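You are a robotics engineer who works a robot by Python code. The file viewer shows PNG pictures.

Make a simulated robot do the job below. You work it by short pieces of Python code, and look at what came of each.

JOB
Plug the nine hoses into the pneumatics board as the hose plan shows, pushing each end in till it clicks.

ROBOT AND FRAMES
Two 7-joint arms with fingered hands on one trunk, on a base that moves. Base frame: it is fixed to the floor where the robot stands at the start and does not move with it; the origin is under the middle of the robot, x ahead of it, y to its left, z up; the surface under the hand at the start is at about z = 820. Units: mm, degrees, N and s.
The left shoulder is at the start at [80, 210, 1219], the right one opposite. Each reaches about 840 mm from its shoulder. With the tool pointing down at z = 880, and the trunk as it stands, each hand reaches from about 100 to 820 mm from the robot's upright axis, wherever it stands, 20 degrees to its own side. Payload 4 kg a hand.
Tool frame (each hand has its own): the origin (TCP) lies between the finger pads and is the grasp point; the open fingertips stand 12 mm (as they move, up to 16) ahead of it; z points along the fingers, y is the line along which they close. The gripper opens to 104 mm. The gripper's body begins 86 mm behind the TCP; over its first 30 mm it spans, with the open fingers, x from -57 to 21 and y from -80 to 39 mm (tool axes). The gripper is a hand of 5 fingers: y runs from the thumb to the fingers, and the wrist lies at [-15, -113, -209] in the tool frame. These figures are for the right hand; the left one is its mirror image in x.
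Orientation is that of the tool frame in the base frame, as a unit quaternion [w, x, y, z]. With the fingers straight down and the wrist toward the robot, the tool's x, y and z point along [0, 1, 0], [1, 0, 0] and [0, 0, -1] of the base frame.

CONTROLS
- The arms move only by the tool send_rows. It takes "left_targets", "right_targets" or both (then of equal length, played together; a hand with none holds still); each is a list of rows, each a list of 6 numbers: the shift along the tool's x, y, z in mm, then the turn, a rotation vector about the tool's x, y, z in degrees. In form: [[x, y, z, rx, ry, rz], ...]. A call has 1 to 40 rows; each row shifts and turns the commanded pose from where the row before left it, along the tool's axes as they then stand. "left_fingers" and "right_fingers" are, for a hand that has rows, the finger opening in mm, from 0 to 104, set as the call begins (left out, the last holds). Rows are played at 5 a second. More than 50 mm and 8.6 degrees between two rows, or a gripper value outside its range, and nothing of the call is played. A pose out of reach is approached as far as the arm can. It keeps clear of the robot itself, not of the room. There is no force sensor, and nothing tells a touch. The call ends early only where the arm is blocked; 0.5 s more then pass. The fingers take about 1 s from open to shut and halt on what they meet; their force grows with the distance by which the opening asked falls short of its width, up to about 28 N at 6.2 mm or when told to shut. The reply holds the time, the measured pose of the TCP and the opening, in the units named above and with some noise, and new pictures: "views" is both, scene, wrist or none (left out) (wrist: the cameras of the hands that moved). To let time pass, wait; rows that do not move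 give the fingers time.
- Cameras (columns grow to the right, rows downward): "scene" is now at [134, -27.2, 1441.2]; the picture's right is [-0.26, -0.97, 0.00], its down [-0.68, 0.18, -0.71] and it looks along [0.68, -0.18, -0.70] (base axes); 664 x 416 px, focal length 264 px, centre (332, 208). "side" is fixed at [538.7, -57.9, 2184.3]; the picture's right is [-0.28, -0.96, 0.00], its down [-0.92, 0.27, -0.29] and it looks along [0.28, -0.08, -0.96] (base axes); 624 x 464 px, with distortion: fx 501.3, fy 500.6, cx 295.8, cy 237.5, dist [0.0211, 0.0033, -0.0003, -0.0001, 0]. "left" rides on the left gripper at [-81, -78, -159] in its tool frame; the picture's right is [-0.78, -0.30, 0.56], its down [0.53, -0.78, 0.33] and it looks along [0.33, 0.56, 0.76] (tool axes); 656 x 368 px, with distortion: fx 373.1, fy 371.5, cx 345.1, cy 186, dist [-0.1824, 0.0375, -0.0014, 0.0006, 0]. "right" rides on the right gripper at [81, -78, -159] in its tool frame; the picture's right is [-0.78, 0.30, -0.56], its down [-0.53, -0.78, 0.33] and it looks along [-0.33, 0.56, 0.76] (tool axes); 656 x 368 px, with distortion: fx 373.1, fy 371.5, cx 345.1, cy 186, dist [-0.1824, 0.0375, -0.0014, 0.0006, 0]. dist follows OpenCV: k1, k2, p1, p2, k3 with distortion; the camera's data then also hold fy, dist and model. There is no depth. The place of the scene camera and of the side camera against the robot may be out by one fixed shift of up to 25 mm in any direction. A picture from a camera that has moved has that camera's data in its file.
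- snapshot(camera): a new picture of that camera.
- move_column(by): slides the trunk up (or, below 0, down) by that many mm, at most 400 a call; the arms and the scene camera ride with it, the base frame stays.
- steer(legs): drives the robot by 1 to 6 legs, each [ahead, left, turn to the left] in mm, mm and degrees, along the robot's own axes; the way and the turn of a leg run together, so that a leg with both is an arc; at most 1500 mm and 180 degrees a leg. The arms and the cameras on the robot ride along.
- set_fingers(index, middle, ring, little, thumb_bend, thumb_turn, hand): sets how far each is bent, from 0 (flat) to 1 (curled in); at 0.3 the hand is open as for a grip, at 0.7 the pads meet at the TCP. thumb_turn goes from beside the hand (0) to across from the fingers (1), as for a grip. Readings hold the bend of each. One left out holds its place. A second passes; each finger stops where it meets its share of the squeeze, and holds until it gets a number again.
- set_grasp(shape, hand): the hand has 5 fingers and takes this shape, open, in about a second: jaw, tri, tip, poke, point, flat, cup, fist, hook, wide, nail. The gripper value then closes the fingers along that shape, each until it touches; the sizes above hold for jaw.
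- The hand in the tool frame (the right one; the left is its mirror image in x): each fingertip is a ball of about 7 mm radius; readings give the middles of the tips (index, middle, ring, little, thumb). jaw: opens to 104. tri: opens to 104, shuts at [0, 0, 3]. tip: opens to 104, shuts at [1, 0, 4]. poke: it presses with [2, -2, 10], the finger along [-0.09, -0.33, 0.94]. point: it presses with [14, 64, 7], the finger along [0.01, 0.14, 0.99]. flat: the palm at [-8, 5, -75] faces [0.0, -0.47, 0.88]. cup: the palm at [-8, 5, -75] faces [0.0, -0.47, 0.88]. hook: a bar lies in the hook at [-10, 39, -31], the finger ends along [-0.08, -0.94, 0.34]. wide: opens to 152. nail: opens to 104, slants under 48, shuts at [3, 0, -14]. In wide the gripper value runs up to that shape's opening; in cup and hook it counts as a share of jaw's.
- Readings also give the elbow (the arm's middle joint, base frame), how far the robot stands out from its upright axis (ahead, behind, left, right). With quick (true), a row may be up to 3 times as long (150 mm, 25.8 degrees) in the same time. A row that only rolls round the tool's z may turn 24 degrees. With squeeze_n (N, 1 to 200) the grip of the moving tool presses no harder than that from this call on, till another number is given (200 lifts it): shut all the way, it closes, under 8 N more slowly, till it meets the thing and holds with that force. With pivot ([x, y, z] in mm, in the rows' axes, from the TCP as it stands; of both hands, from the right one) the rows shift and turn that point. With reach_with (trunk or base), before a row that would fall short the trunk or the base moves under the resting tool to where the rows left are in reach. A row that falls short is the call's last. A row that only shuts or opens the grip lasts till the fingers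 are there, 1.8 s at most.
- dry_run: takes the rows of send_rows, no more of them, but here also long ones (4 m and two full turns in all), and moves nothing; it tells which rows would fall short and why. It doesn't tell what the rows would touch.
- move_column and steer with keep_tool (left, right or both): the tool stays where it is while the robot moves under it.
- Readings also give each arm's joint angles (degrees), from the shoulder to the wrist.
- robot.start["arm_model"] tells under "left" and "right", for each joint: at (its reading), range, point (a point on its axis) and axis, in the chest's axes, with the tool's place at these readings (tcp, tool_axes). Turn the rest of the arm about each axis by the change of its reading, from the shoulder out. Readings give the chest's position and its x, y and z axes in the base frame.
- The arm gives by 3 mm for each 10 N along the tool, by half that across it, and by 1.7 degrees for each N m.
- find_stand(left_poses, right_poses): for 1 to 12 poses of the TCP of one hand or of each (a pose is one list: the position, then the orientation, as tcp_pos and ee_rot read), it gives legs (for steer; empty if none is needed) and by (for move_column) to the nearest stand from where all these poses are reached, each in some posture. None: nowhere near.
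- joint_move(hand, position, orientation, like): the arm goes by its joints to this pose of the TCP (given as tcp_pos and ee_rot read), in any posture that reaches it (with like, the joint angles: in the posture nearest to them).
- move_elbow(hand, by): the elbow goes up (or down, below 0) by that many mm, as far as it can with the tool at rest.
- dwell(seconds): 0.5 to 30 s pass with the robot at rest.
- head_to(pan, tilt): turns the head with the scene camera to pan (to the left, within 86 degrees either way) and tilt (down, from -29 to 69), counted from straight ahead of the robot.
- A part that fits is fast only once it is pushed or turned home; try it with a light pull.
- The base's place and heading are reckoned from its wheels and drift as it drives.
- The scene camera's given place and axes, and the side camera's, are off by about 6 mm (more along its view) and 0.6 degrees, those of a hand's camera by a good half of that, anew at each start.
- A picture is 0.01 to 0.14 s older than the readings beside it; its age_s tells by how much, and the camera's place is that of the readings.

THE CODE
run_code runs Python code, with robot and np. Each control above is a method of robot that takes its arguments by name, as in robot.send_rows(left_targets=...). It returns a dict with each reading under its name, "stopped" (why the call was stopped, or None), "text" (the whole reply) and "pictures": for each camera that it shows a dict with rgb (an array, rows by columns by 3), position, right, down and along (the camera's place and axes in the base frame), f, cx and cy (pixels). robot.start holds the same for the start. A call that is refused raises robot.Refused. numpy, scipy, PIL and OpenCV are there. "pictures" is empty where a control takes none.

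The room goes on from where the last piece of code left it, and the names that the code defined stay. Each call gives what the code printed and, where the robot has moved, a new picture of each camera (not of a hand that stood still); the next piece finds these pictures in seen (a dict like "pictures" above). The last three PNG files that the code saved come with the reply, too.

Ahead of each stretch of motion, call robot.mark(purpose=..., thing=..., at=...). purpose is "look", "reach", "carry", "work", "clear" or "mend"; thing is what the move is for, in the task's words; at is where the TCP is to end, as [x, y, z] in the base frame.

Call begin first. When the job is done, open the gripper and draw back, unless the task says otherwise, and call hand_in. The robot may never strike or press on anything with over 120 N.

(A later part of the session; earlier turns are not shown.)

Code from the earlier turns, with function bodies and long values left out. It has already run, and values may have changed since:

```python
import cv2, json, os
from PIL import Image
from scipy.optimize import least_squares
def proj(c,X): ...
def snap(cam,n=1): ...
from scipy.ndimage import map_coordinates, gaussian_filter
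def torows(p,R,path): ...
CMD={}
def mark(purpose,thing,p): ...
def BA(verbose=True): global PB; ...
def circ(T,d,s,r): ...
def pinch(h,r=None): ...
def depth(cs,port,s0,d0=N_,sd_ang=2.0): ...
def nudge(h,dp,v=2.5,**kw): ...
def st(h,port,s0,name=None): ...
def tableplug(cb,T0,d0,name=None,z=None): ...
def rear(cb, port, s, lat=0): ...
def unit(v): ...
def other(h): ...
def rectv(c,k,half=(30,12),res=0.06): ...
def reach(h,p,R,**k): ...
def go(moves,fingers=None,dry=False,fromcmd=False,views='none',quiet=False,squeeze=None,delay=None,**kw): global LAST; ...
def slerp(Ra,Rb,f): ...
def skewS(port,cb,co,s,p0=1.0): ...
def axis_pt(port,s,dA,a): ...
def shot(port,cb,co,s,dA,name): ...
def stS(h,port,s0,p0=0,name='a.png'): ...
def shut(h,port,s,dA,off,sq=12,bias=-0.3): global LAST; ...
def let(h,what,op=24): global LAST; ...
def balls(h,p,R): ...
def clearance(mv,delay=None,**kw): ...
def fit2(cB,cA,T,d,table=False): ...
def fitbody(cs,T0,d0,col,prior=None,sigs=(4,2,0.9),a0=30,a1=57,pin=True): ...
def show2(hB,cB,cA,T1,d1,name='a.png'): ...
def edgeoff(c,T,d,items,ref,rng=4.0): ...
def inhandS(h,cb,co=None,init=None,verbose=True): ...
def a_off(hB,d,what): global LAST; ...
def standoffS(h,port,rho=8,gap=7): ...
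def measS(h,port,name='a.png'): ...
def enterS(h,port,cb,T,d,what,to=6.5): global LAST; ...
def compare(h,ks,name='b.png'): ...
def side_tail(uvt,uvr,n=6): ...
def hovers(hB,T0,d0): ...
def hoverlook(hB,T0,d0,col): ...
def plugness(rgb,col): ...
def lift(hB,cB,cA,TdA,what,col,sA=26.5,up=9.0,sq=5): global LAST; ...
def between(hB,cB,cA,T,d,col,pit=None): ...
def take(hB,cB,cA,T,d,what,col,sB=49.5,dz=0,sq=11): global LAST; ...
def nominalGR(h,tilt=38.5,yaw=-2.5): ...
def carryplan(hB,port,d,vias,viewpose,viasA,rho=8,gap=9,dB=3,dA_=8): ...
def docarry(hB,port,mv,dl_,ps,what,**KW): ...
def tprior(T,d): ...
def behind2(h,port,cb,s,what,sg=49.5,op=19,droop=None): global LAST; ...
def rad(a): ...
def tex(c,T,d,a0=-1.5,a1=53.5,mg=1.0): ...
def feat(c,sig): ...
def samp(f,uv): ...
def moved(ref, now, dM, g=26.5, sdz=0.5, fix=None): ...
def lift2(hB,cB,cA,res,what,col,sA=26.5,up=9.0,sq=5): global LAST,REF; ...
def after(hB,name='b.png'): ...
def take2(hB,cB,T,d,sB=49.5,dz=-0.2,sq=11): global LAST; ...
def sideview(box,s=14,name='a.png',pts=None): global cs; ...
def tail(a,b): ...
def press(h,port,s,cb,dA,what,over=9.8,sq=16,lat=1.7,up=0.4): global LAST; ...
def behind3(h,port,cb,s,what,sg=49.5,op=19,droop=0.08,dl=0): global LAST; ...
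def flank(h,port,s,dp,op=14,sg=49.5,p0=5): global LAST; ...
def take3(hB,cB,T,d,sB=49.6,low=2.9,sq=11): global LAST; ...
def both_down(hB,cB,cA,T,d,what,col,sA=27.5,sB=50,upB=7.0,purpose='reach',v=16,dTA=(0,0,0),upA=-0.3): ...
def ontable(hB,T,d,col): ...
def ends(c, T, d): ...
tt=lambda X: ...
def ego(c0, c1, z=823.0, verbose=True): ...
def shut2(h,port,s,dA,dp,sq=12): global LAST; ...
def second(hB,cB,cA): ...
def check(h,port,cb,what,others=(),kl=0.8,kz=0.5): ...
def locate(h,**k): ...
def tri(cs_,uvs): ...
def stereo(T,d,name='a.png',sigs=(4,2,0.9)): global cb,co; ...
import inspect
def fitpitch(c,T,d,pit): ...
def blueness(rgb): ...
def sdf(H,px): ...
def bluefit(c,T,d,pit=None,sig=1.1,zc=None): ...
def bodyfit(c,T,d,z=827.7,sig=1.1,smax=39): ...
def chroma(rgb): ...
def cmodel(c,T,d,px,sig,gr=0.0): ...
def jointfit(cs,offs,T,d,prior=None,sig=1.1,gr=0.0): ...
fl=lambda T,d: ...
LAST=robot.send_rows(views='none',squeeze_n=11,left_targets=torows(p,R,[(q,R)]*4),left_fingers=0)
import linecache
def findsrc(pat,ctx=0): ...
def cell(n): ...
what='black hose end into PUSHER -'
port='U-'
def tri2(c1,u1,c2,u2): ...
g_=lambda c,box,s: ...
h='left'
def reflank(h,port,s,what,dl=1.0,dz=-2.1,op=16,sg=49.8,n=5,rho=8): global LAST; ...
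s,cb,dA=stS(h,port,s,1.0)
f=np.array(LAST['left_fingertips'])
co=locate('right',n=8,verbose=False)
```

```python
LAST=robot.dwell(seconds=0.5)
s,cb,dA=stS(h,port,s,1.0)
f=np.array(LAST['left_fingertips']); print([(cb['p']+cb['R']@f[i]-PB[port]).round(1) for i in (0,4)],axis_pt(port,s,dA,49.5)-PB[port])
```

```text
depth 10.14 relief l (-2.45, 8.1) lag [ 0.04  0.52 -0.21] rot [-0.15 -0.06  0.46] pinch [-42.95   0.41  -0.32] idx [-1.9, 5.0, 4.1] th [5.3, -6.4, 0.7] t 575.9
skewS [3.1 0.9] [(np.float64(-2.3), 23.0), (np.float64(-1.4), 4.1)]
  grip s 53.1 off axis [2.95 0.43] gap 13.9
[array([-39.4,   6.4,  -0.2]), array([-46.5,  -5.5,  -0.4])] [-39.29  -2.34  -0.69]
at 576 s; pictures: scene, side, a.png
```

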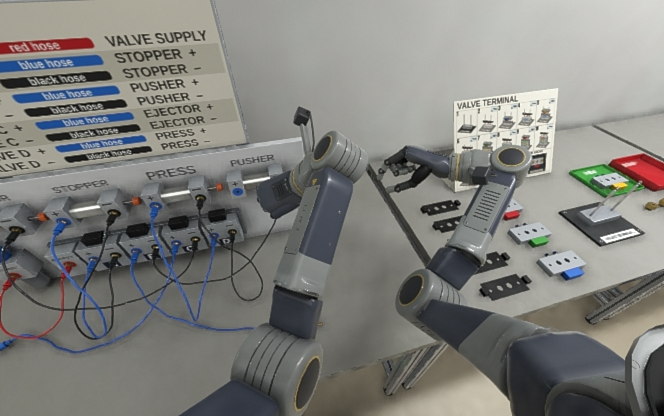

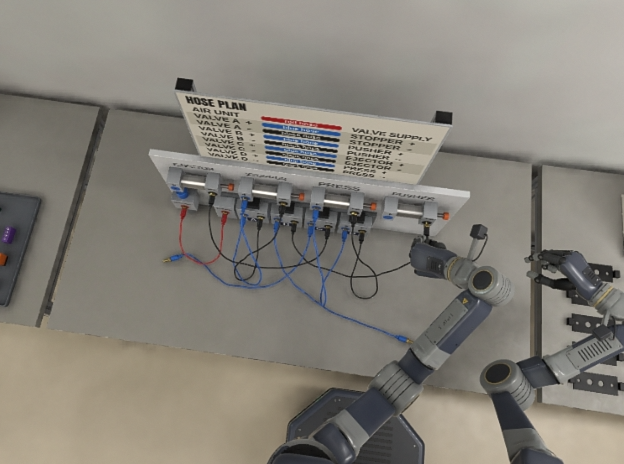

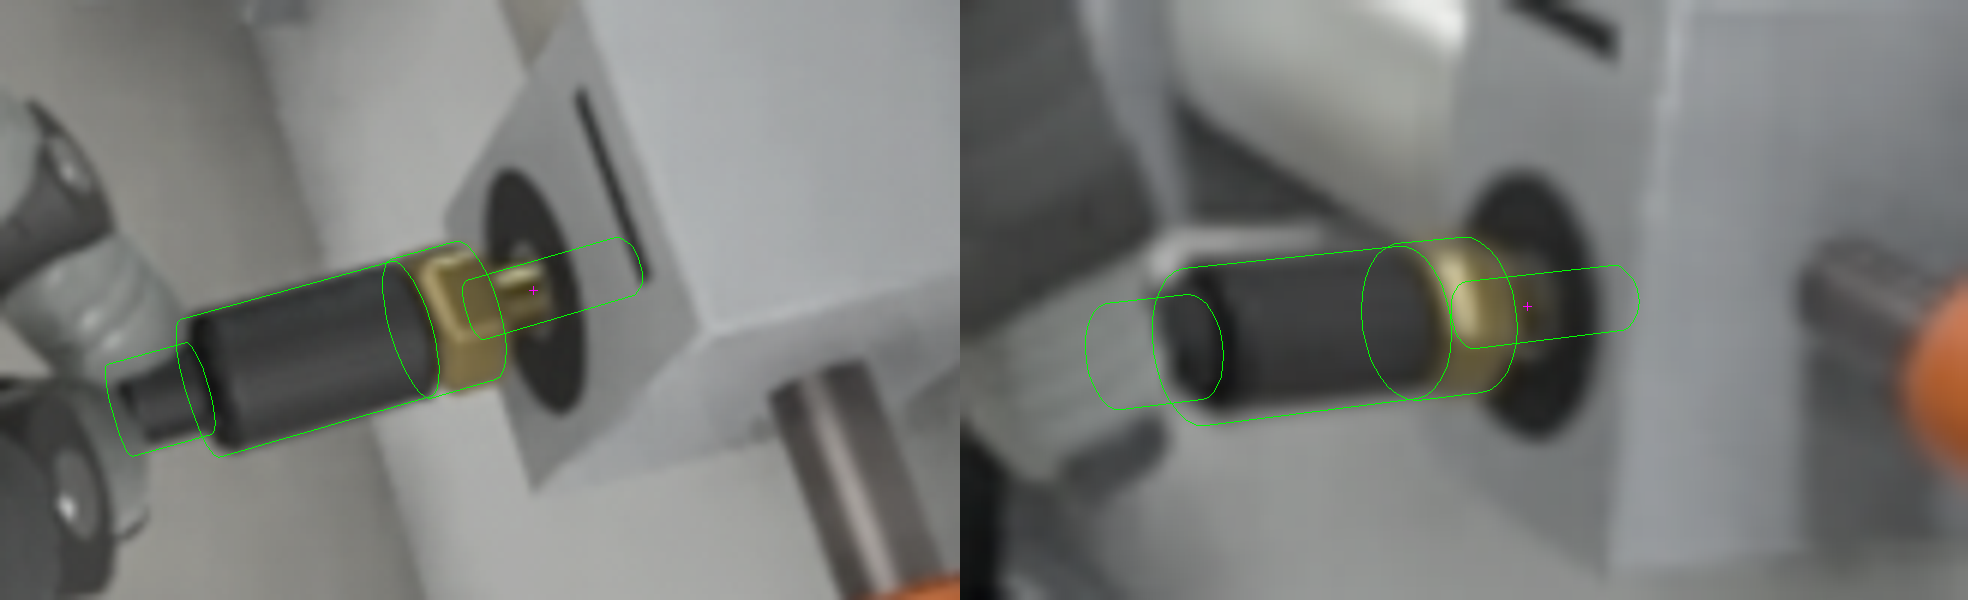

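```python
s,cb,dA=press(h,port,s,cb,dA,what,over=6.5,lat=1.0,up=0.3)
```

```text
depth 15.68 relief l (-1.7, 6.6) lag [-8.94  0.76  0.71] rot [-0.16  0.52  0.63] pinch [-35.94   2.71   1.08] idx [-2.2, 3.7, 3.1] th [9.2, -3.7, 0.1] t 577.8
skewS [ 1.3 -0.5] [(np.float64(-0.75), 22.7), (np.float64(-0.0), 4.3)]
  grip s 51.6 off axis [3.68 0.71] gap 13.9
  rear [15.0, 18.2]
at 578 s; pictures: scene, left, side, a.png
```

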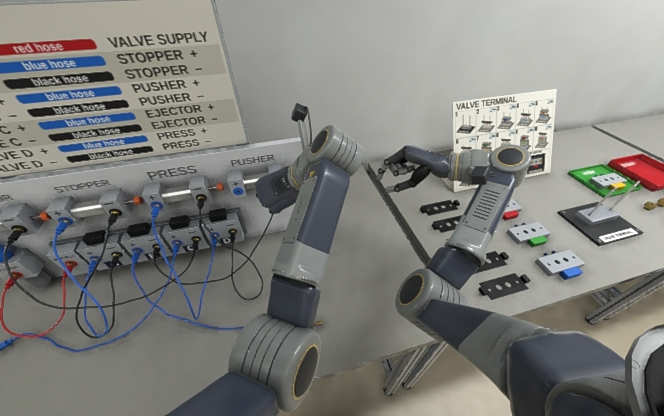

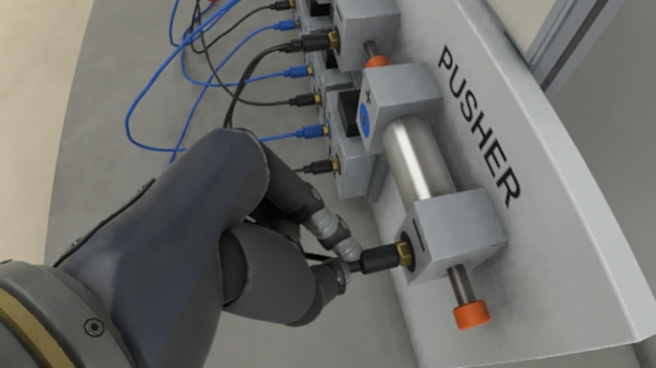

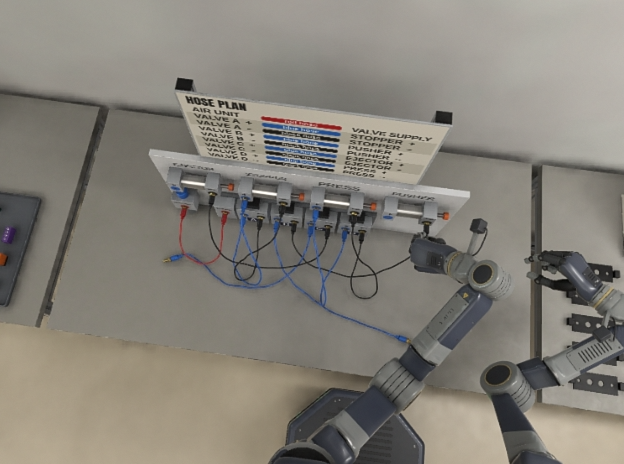

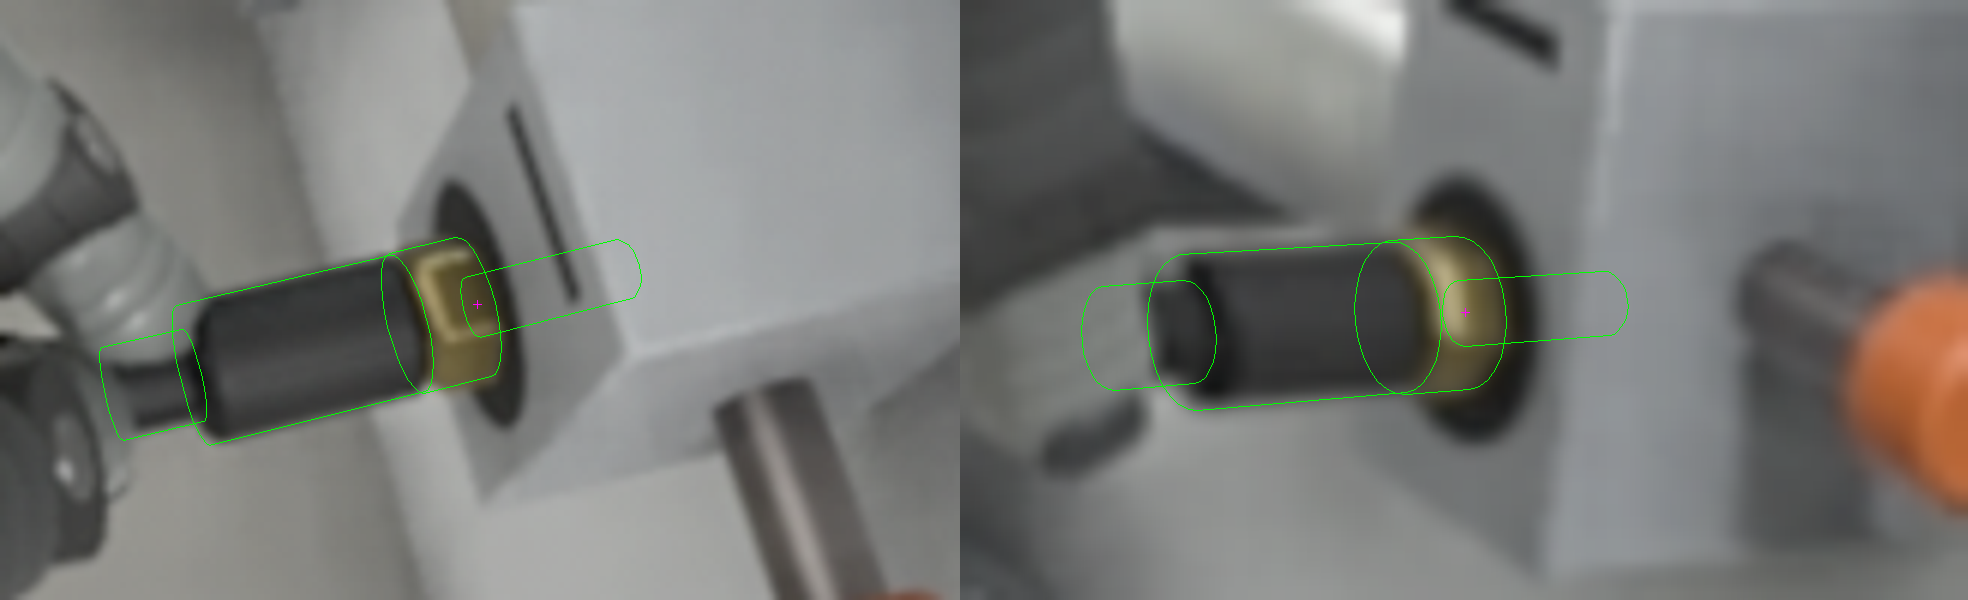

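```python
def check(h,port,cb,what,others=(),kl=0.8,kz=0.5,pull=5.5):
    lag=cb['p']-CMD[h][0]; dp=lag*[1,kl,kz]+[-pull,0,0]
    mark('work','light pull on '+what,CMD[h][0]+dp)
    nudge(h,dp,v=5,quiet=True); s,cb=st(h,port,15.5); cb=locate(h,n=8,verbose=False); ks=[port]+list(others); out={}
    for k in ks:
        s_,d_,a_=depth([cb],k,15.5,sd_ang=0.3); out[k]=s_; print('  ',k,round(s_,2),rear(cb,k,15.8))
    Image.fromarray(np.vstack([rectv(cb,k) for k in ks])).save('b.png')
    return out[port],cb
s,cb=check(h,port,cb,what,['P-'],kl=0.0,kz=0.0,pull=6.5)
sideview((330,280,450,370),s=12)
```

```text
depth 15.60 relief l (-1.7, 6.7) lag [ 3.71  1.59 -0.13] rot [-0.28 -0.06  0.5 ] pinch [-37.55   2.86   1.03] idx [-1.5, 2.3, 3.2] th [5.9, -4.0, 0.3] t 578.9
   U- 15.6 [14.3, 16.6]
   P- 15.64 [15.7, 16.2]
at 579 s; pictures: scene, side, b.png, a.png
```

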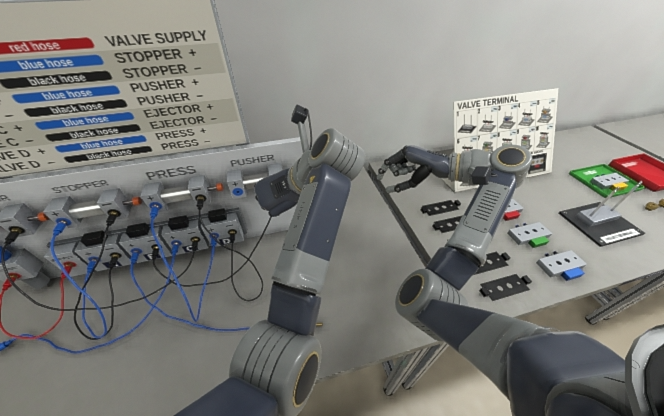

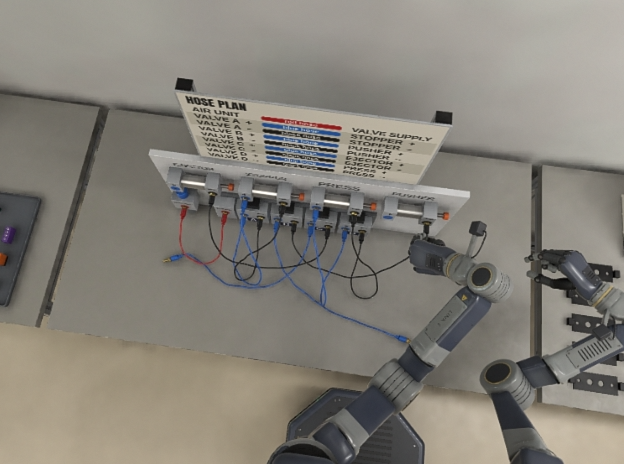

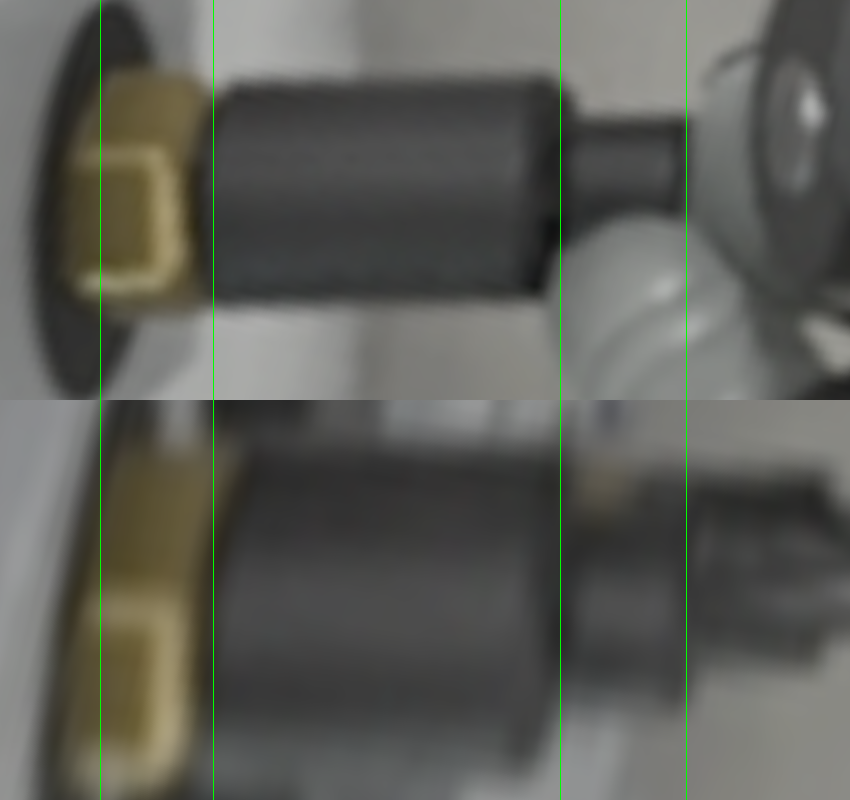

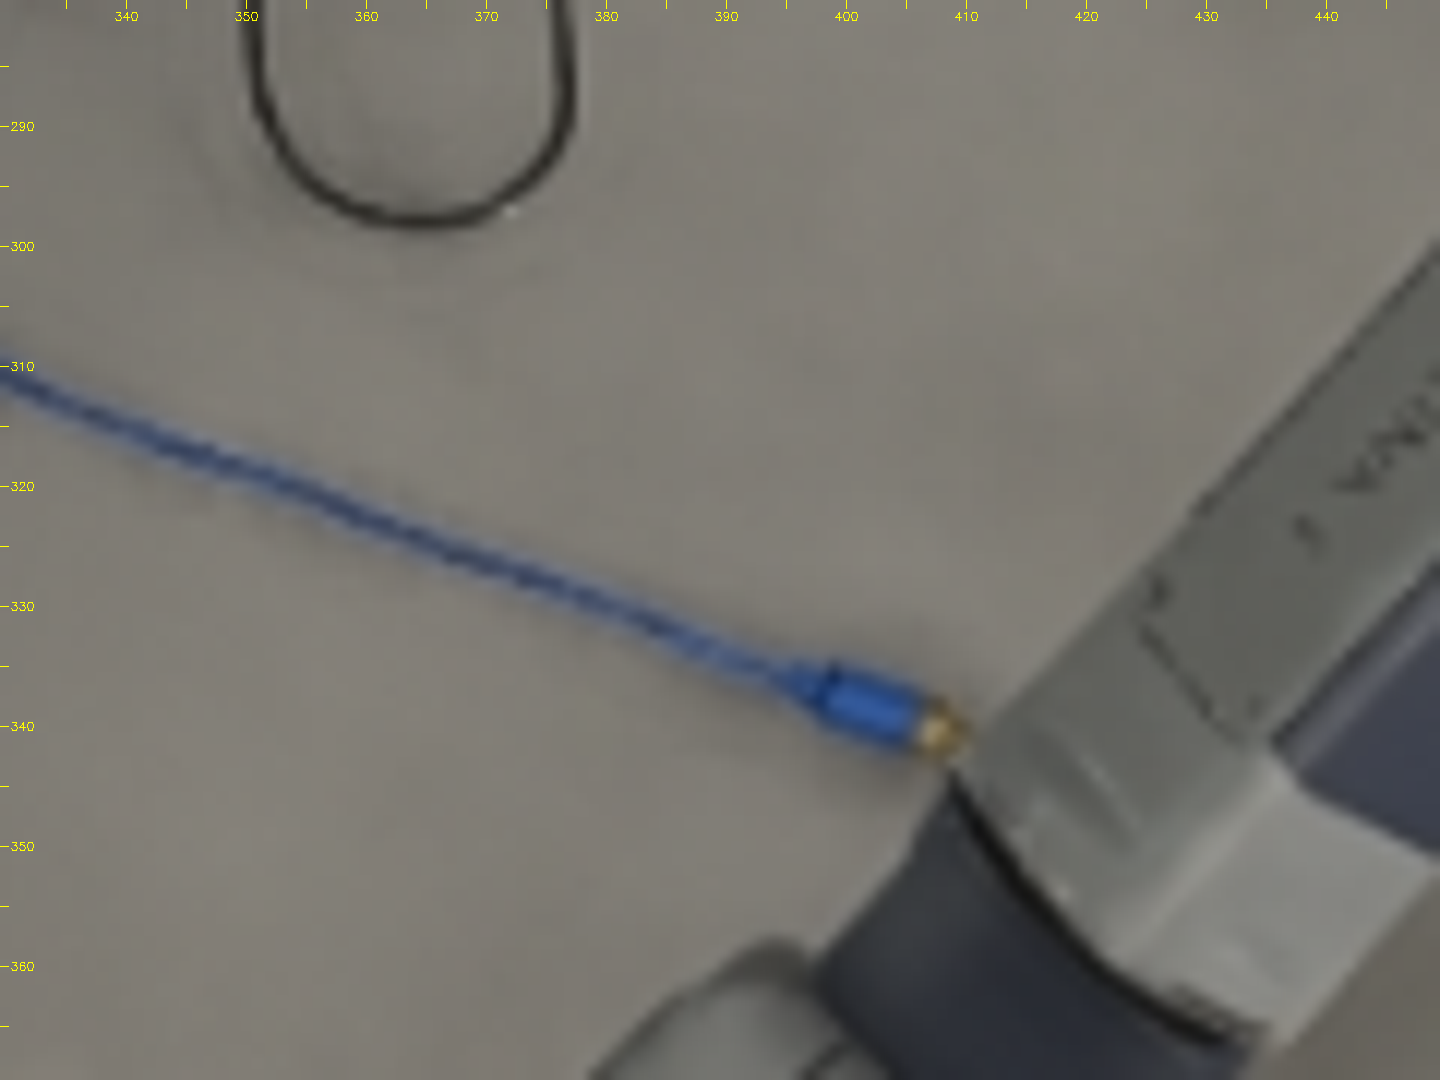

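```python
for k,i in sorted(findsrc(r'sq=\d|squeeze_n=\d|squeeze=\d'),key=lambda a:(int(a[0][4:]),a[1])):
    l=linecache.cache[k][2][i].strip(); print(k,l[:150])
```

```text
code56 nudge('right',[2.5,0.2,-0.3],v=2,quiet=True,fingers={'right':0},squeeze=16); s,cb=st('right',port,s+1,'a.png')
code59 LAST=robot.send_rows(right_targets=torows(p,R,[(q,R)]*5),right_fingers=0,squeeze_n=20,views='none'); CMD['right']=(q,R)
code66 def regrip(h,port,cb,s,dA,sq=16,sg=33.5,e=-0.8):
code71 def regrip2(h,port,cb,s,sq=16,sg=33.5,e=-0.8,droop=None):
code84 def pick(h,cb,T,d,what,op=None,s=35,shift=0,rho=4.5,low=-1.8,sq=6,purpose='reach'):
code106 LAST=robot.send_rows(views='none',squeeze_n=4,right_fingers=0,right_targets=torows(p,R,path)); CMD[h]=path[-1]
code110 square(h,port,cb,dA,10.3-s,sq=7); s,cb,dA=st2(h,port,9.5)
code112 def regrip2(h,port,cb,s,sq=16,sg=34.5,e=0.0,droop=None,op=19,short=False):
code114 s,cb,dA=regrip2(h,port,cb,s,sq=20,sg=35.5,e=0.6,droop=0.005)
code116 s,cb,dA=regrip2(h,port,cb,s,sq=12,sg=50.0,e=0.0,droop=0.01)
code125 def pick(h,cb,T,d,what,op=21,s=35.5,shift=0,rho=3.5,low=-0.8,sq=4,t=33,purpose='reach',nclose=6):
code128 square(h,port,cb,dA,10.0-s,sq=5); s,cb,dA=st2(h,port,9.0)
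code130 def shut(h,port,s,dA,off,sq=12,bias=-0.3):
code131 def press(h,port,s,cb,dA,what,over=10.5,sq=16):
code141 def lift(hB,cB,cA,T,d,what,sA=25.5,up=9.0,sq=5):
code143 def take(hB,cB,cA,T,d,what,col,sB=49.8,dz=-0.9,sq=11):
code148 def press(h,port,s,cb,dA,what,over=9.8,sq=16,lat=1.7):
code155 def lift(hB,cB,cA,TdA,what,col,sA=26.5,up=9.0,sq=5):
code156 def take(hB,cB,cA,T,d,what,col,sB=49.5,dz=0,sq=11):
code195 def lift2(hB,cB,cA,res,what,col,sA=26.5,up=9.0,sq=5):
code196 def take2(hB,cB,T,d,sB=49.5,dz=-0.2,sq=11):
code215 def press(h,port,s,cb,dA,what,over=9.8,sq=16,lat=1.7,up=0.4):
code215 s,cb,dA=press(h,port,s,cb,dA,what,lat=4.6,up=-0.3,sq=14)
code222 def take3(hB,cB,T,d,sB=49.6,low=2.9,sq=11):
code232 def shut2(h,port,s,dA,dp,sq=12):
code267 LAST=robot.send_rows(views='none',squeeze_n=11,left_targets=torows(p,R,[(q,R)]*4),left_fingers=0); CMD['left']=(q,R)
code270 LAST=robot.send_rows(views='none',squeeze_n=5,right_targets=torows(p,R,[(p+[0,0,1.0],R)]+[(p,R)]*4),right_fingers=0)
code274 LAST=robot.send_rows(views='none',squeeze_n=11,left_targets=torows(p,R,[(q,R)]*4),left_fingers=0); CMD['left']=(q,R)
at 579 s; pictures: none, as the robot has not moved
```

```python
T0,d0=tail((414.4,342.3),(395,336)); T0=T0-1.0*d0+[-1,0,0]
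hB='left'; (hA_,RA),(hB_,RB)=hovers(hB,T0,d0); hA_=hA_+[0,0,-6]; hB_=hB_+[0,0,-3]; print(hA_,hB_)
sv=dict(CMD); p,R=CMD['left']; CMD['left']=(p+[-20,0,34],R); pR,RR_=CMD['right']
mv={'right':[(np.array([780,-245,1000.]),slerp(RR_,RA,0.45)),(hA_+[12,-35,55],slerp(RR_,RA,0.95)),(hA_,RA)],
    'left':[(np.array([810,-68,1070.]),slerp(R,RB,0.25)),(np.array([725,-58,990.]),slerp(R,RB,0.72)),(hB_+[3,6,30],RB),(hB_,RB)]}
for hh in mv: print(hh,[reach(hh,*w) for w in mv[hh]])
clearance(mv,{'right':4},v=40,w=7.5)
CMD.update(sv)
```

```text
[ 686.24 -111.47  827.7 ] -99.8 53.2
[681.88 -99.89 870.04] [686.21 -51.29 871.79]
right [30, 19, 25]
left [27, 21, 31, 35]
rows 17 hand gap [168, 173, 184, 199, 210, 210, 199, 179, 158, 136, 113, 91, 73, 60, 49, 38, 29, 24] 
  board gap [23, 23, 23, 23, 23, 32, 52, 82, 111, 138, 160, 175, 182, 189, 196, 203, 205, 206]
at 579 s; pictures: none, as the robot has not moved
```

```python
port='U-'; let('left',what,op=21)
kw=dict(fromcmd=True,v=40,w=7.5,delay={'right':3})
tx=go(mv,dry=True,**kw); assert tx.startswith('every row'),tx
what='blue hose end into PUSHER +'; col='b'; port='U+'; h=hB='left'
mark('reach',what,hB_)
go(mv,quiet=True,fingers={'left':21,'right':21},**kw)
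cB,cA,T,d=hoverlook(hB,T0,d0,col)
TA,dA0,iA=tableplug(cA,T,d); print(TA-T,iA,np.degrees(np.arctan2(dA0[1],dA0[0])))
HOV=(cB,cA,LAST)
```

```text
[ 684.7  -110.45  827.7 ] -100.5 {'rms': 0.079, 'nuis': array([-0.09, -0.13])} [] []
[-0.58  0.6  -0.01] {'rms': 0.106, 'nuis': array([-1.45, -0.05])} -105.50359611803138
at 585 s; pictures: scene, right, left, side, a.png
```

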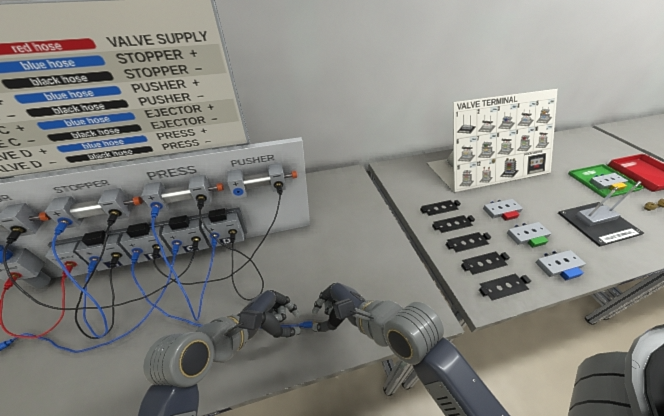

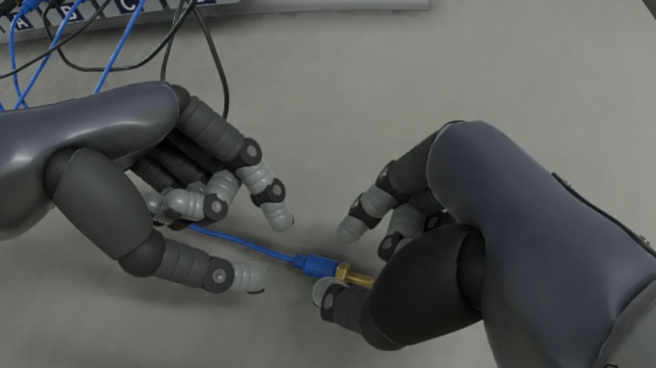

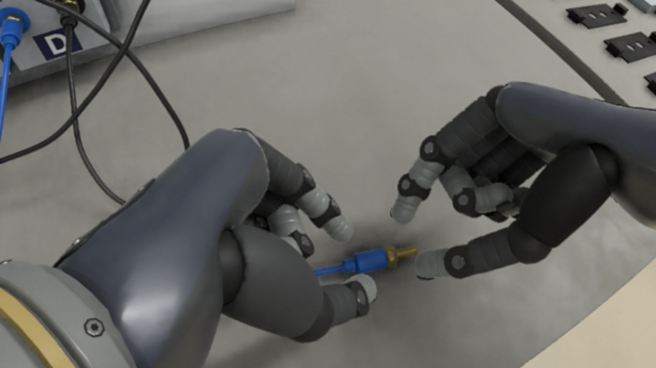

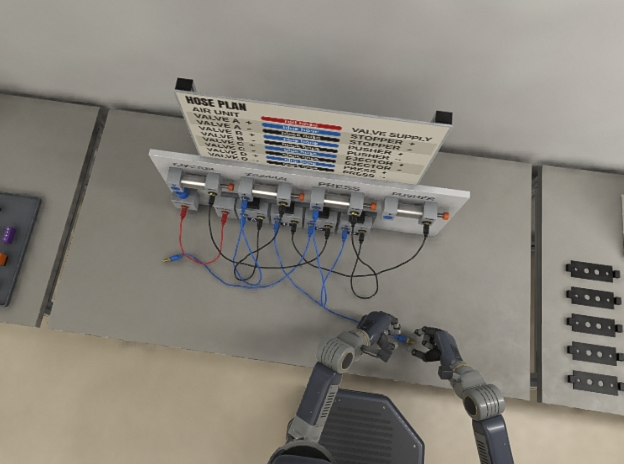

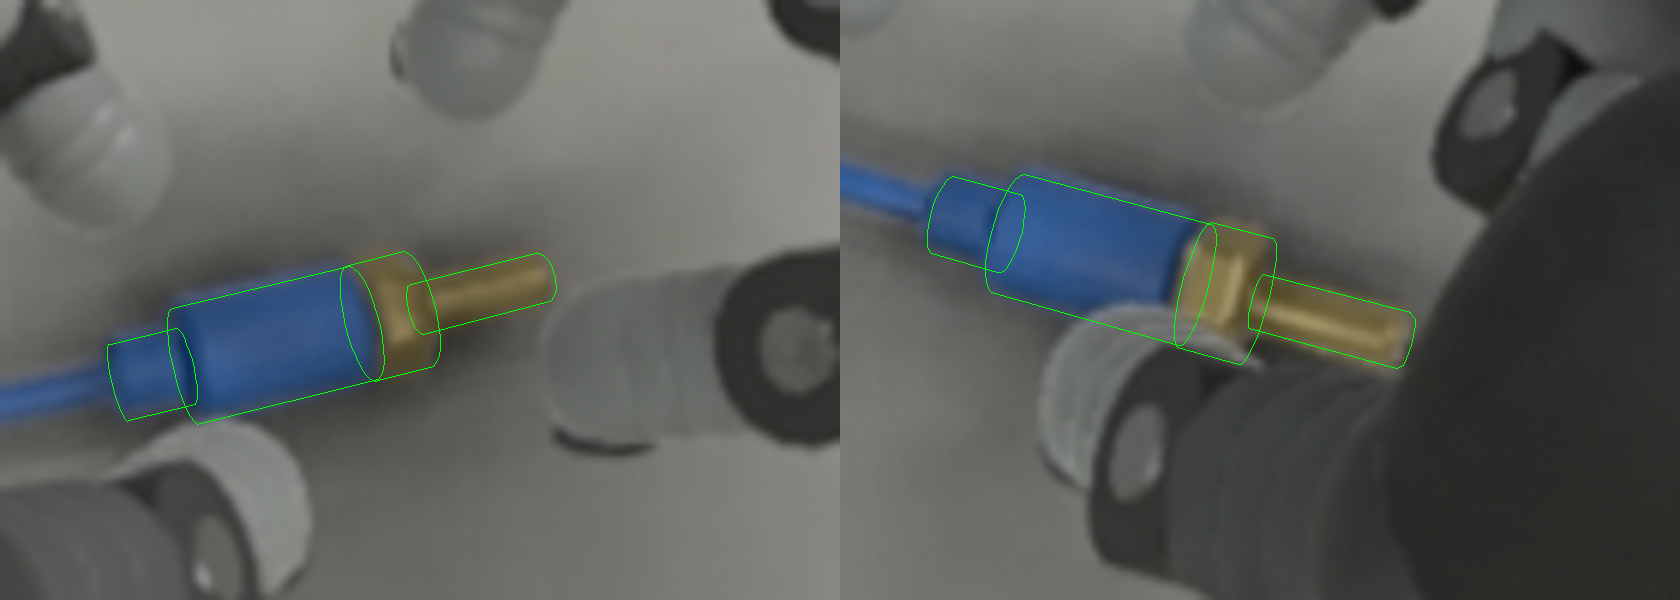

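```python
cB,cA,res=both_down(hB,cB,cA,T,d,what,col,dTA=np.array([-0.3,0.3,0]),upA=-0.5)
DOWN=(cB,cA,LAST,res)
def tipsB(c,h,r=None):
    f=np.array((r or LAST)[h+'_fingertips']); return [c['p']+c['R']@f[i] for i in (0,4)]
def ballview(cB,cA,off,name='b.png',r=None,s=8):
    out=[]
    for c,o in ((cB,{'left':0*off,'right':-off}),(cA,{'left':off,'right':0*off})):
        ctr=proj(c,np.mean(tipsB(cB,'left',r)+tipsB(cA,'right',r),0))[0]; x0,y0=int(ctr[0]-60),int(ctr[1]-50)
        im=g_(c,(x0,y0,x0+120,y0+100),s).copy()
        for hh,ch in (('left',cB),('right',cA)):
            for X in tipsB(ch,hh,r):
                X=X+o[hh]; v=unit(X-c['position']); P_=proj(c,circ(X,v,0,7.0))
                cv2.polylines(im,[((P_-[x0,y0]+.5)*s).round().astype(np.int32)],True,(0,255,0),1)
        out.append(im)
    Image.fromarray(np.hstack(out)).save(name)
OFFA=res['A'][0]-res['B'][0]; print(OFFA)
ballview(cB,cA,OFFA)
```

```text
B [ 684.63 -108.74  827.7 ] -100.5 {'rms': 0.093, 'nuis': array([-0.26,  0.12])} s 49.5 off [-1.42  0.25  6.62] lag [-1.55  1.47 -0.57] []
A [ 685.75 -110.28  827.69] -100.4 {'rms': 0.128, 'nuis': array([-0.01, -0.24])} s 26.4 off [-0.02 -0.    2.17] lag [ 1.26 -2.31  1.74] []
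[ 1.11 -1.54 -0.  ]
at 586 s; pictures: scene, right, left, side, a.png, b.png
```

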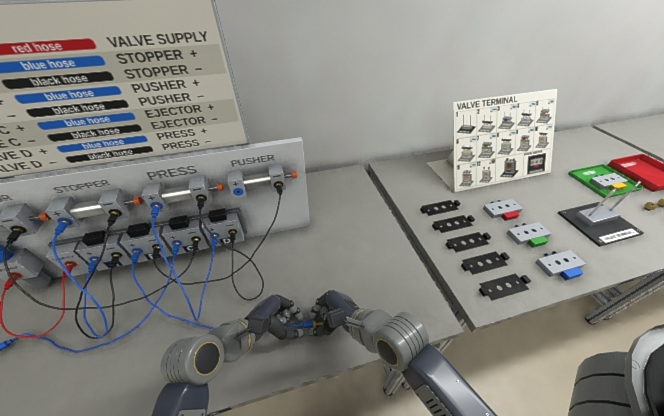

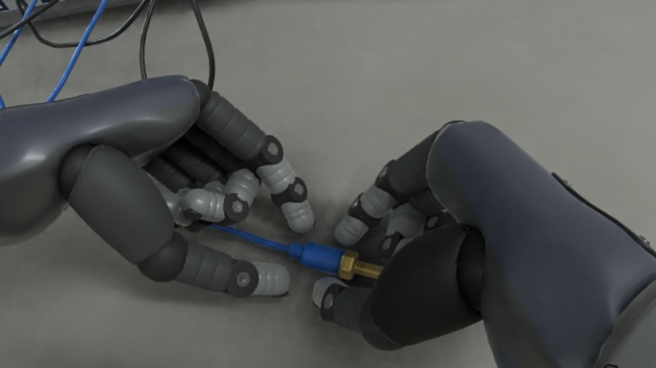

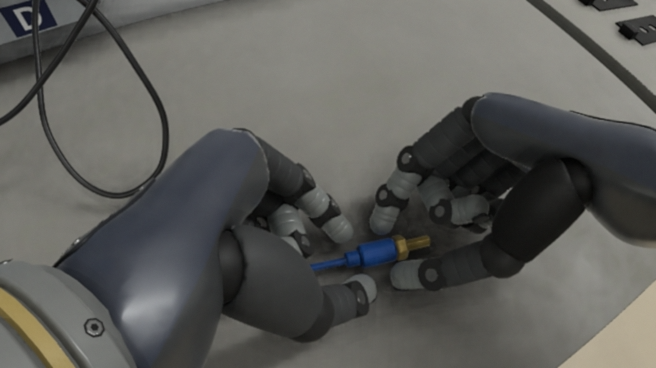

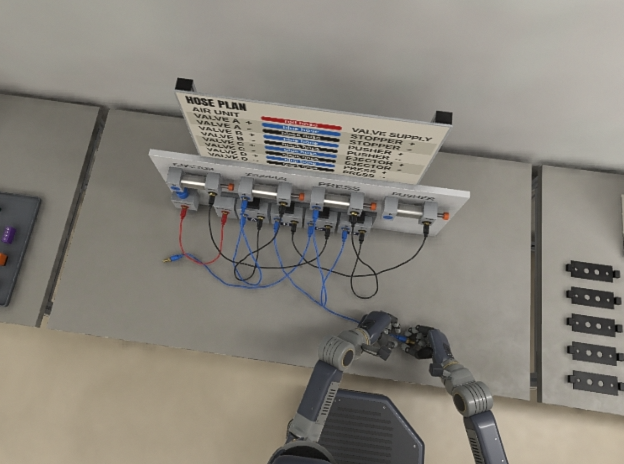

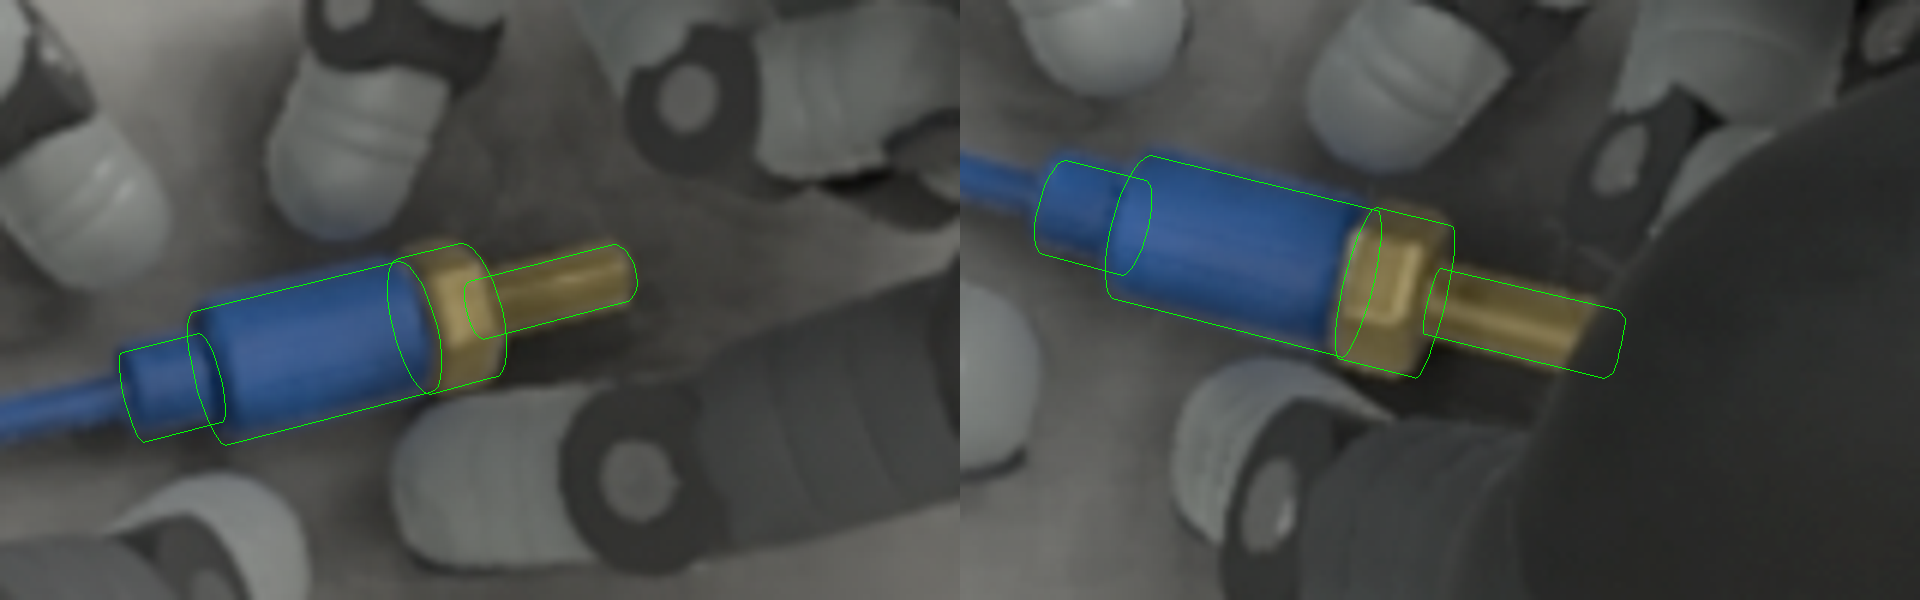

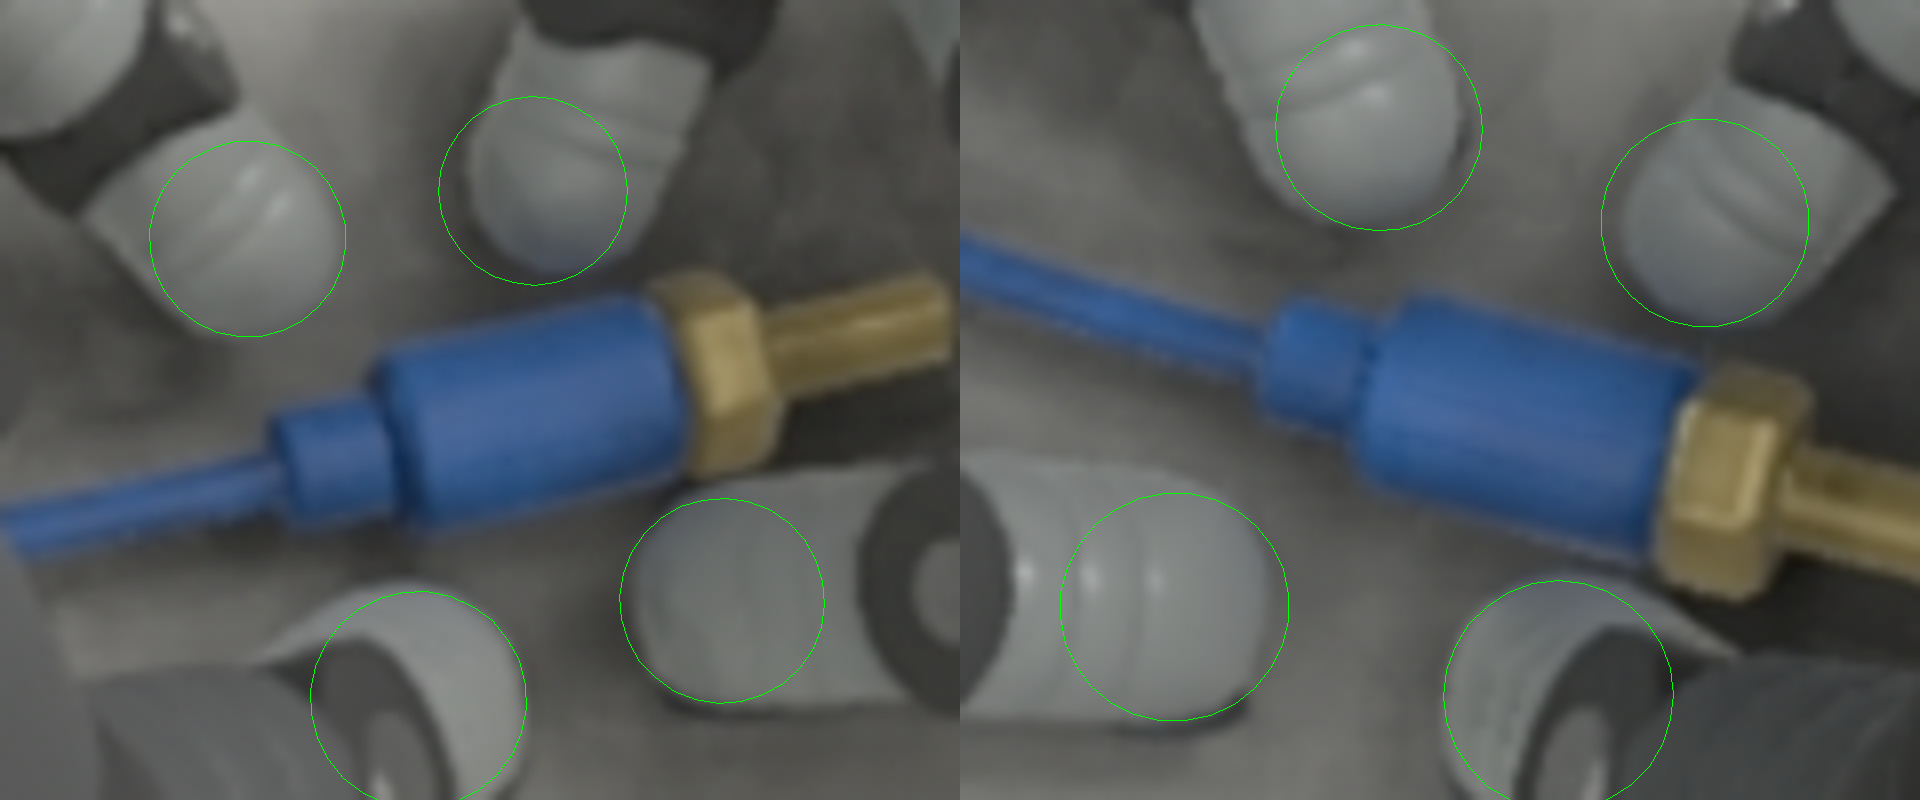

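```python
cB=locate('left',n=24,verbose=False); cA=locate('right',n=24,verbose=False)
def tipfit(c,X,adir,span=105,show=None):
    u0=proj(c,X)[0]; rp=np.linalg.norm(proj(c,circ(X,unit(X-c['position']),0,7.0))-u0,axis=1).mean()
    G=gaussian_filter(c['rgb'].astype(float)[...,1],0.5); u=u0.copy()
    for it in range(3):
        pts=[];w=[]
        for a_ in np.radians(adir+np.arange(-span,span+1,7.5)):
            e=np.array([np.cos(a_),np.sin(a_)]); rr=np.arange(rp-3.5,rp+3.5,0.05); P_=u+rr[:,None]*e
            pr_=map_coordinates(G,[P_[:,1],P_[:,0]],order=3); gr=-np.gradient(pr_,rr); k=np.argmax(gr)
            if gr[k]>2.0 and 0<k<len(rr)-1: pts.append(P_[k]); w.append(min(gr[k],8)/8)
        pts=np.array(pts); w=np.array(w)
        r_=least_squares(lambda x:np.r_[w*(np.linalg.norm(pts-x[:2],axis=1)-x[2])/0.2,(x[2]-rp)/1.0],np.r_[u,rp],loss='soft_l1'); u=r_.x[:2]
    return u,r_.x[2]/rp*7,pts
def fingerz(cB,cA,off,r=None,name='b.png'):
    L=tipsB(cB,'left',r); Rr=tipsB(cA,'right',r); cA_=dict(cA); cA_['position']=cA['position']-off; Rr=[X-off for X in Rr]
    out={}; PT=[[],[]]
    for nm,X,dirs,sp in (('Lidx',L[0],(50,68),100),('Lth',L[1],(-25,0),75),('Ridx',Rr[0],(108,130),100),('Rth',Rr[1],(178,205),75)):
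        f_=[tipfit(c,X,a_,sp) for c,a_ in zip((cB,cA_),dirs)]
        Y=least_squares(lambda Y:np.r_[proj(cB,Y)[0]-f_[0][0],proj(cA_,Y)[0]-f_[1][0]],X); out[nm]=Y.x
        print(nm,'stereo-model',Y.x-X,'radii',round(f_[0][1],2),round(f_[1][1],2),'res',Y.fun.round(2))
        for i in (0,1): PT[i].append(f_[i])
    ims=[]
    for c,pt in zip((cB,cA_),PT):
        ctr=proj(c,np.mean(L+Rr,0))[0]; x0,y0=int(ctr[0]-60),int(ctr[1]-50); im=g_(c,(x0,y0,x0+120,y0+100),8).copy()
        for u,_,pts in pt:
            for q in list(pts)+[u]: cv2.circle(im,tuple(int(v) for v in ((q-[x0,y0]+.5)*8).round()),2,(0,255,0),-1)
        ims.append(im)
    Image.fromarray(np.hstack(ims)).save(name); return out
fl=lambda T,d:np.array([(T[2]-827.7)/0.01,d[2]/0.0005])
a=jointfit([cB],[np.zeros(3)],*res['B'],fl); b=jointfit([cA],[np.zeros(3)],*res['A'],fl); print(a[2][:5],b[2][:5]); OFFA=b[2][:3]-a[2][:3]; print('offset by outline',OFFA)
Tj,dj,x,_=jointfit([cB,cA],[np.zeros(3),OFFA],*res['B']); print('free joint fit',x[:5],(Tj-49.5*dj)[2])
FZ=fingerz(cB,cA,OFFA); print({k:round(v[2]-827.7,2) for k,v in FZ.items()})
```

```text
[ 690.01  -81.88  827.7  -101.07    0.01] [ 691.17  -83.42  827.71 -101.31   -0.02]
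offset by outline [ 1.16 -1.54  0.01]
free joint fit [ 690.    -81.88  827.74 -101.17   -0.09] 827.7801917520873
Lidx stereo-model [-0.69  1.32  2.42] radii 6.97 7.28 res [-0.06 -0.28 -0.06  0.26]
Lth stereo-model [-0.36  1.86  1.35] radii 8.21 7.91 res [-0.07 -0.24 -0.06  0.23]
Ridx stereo-model [-0.87 -1.89  2.17] radii 7.2 6.91 res [ 0.07  0.33  0.07 -0.29]
Rth stereo-model [-1.   -1.33  1.27] radii 7.95 8.13 res [ 0.05  0.16  0.04 -0.14]
{'Lidx': np.float64(7.23), 'Lth': np.float64(9.95), 'Ridx': np.float64(2.9), 'Rth': np.float64(4.92)}
at 586 s; pictures: b.png
```

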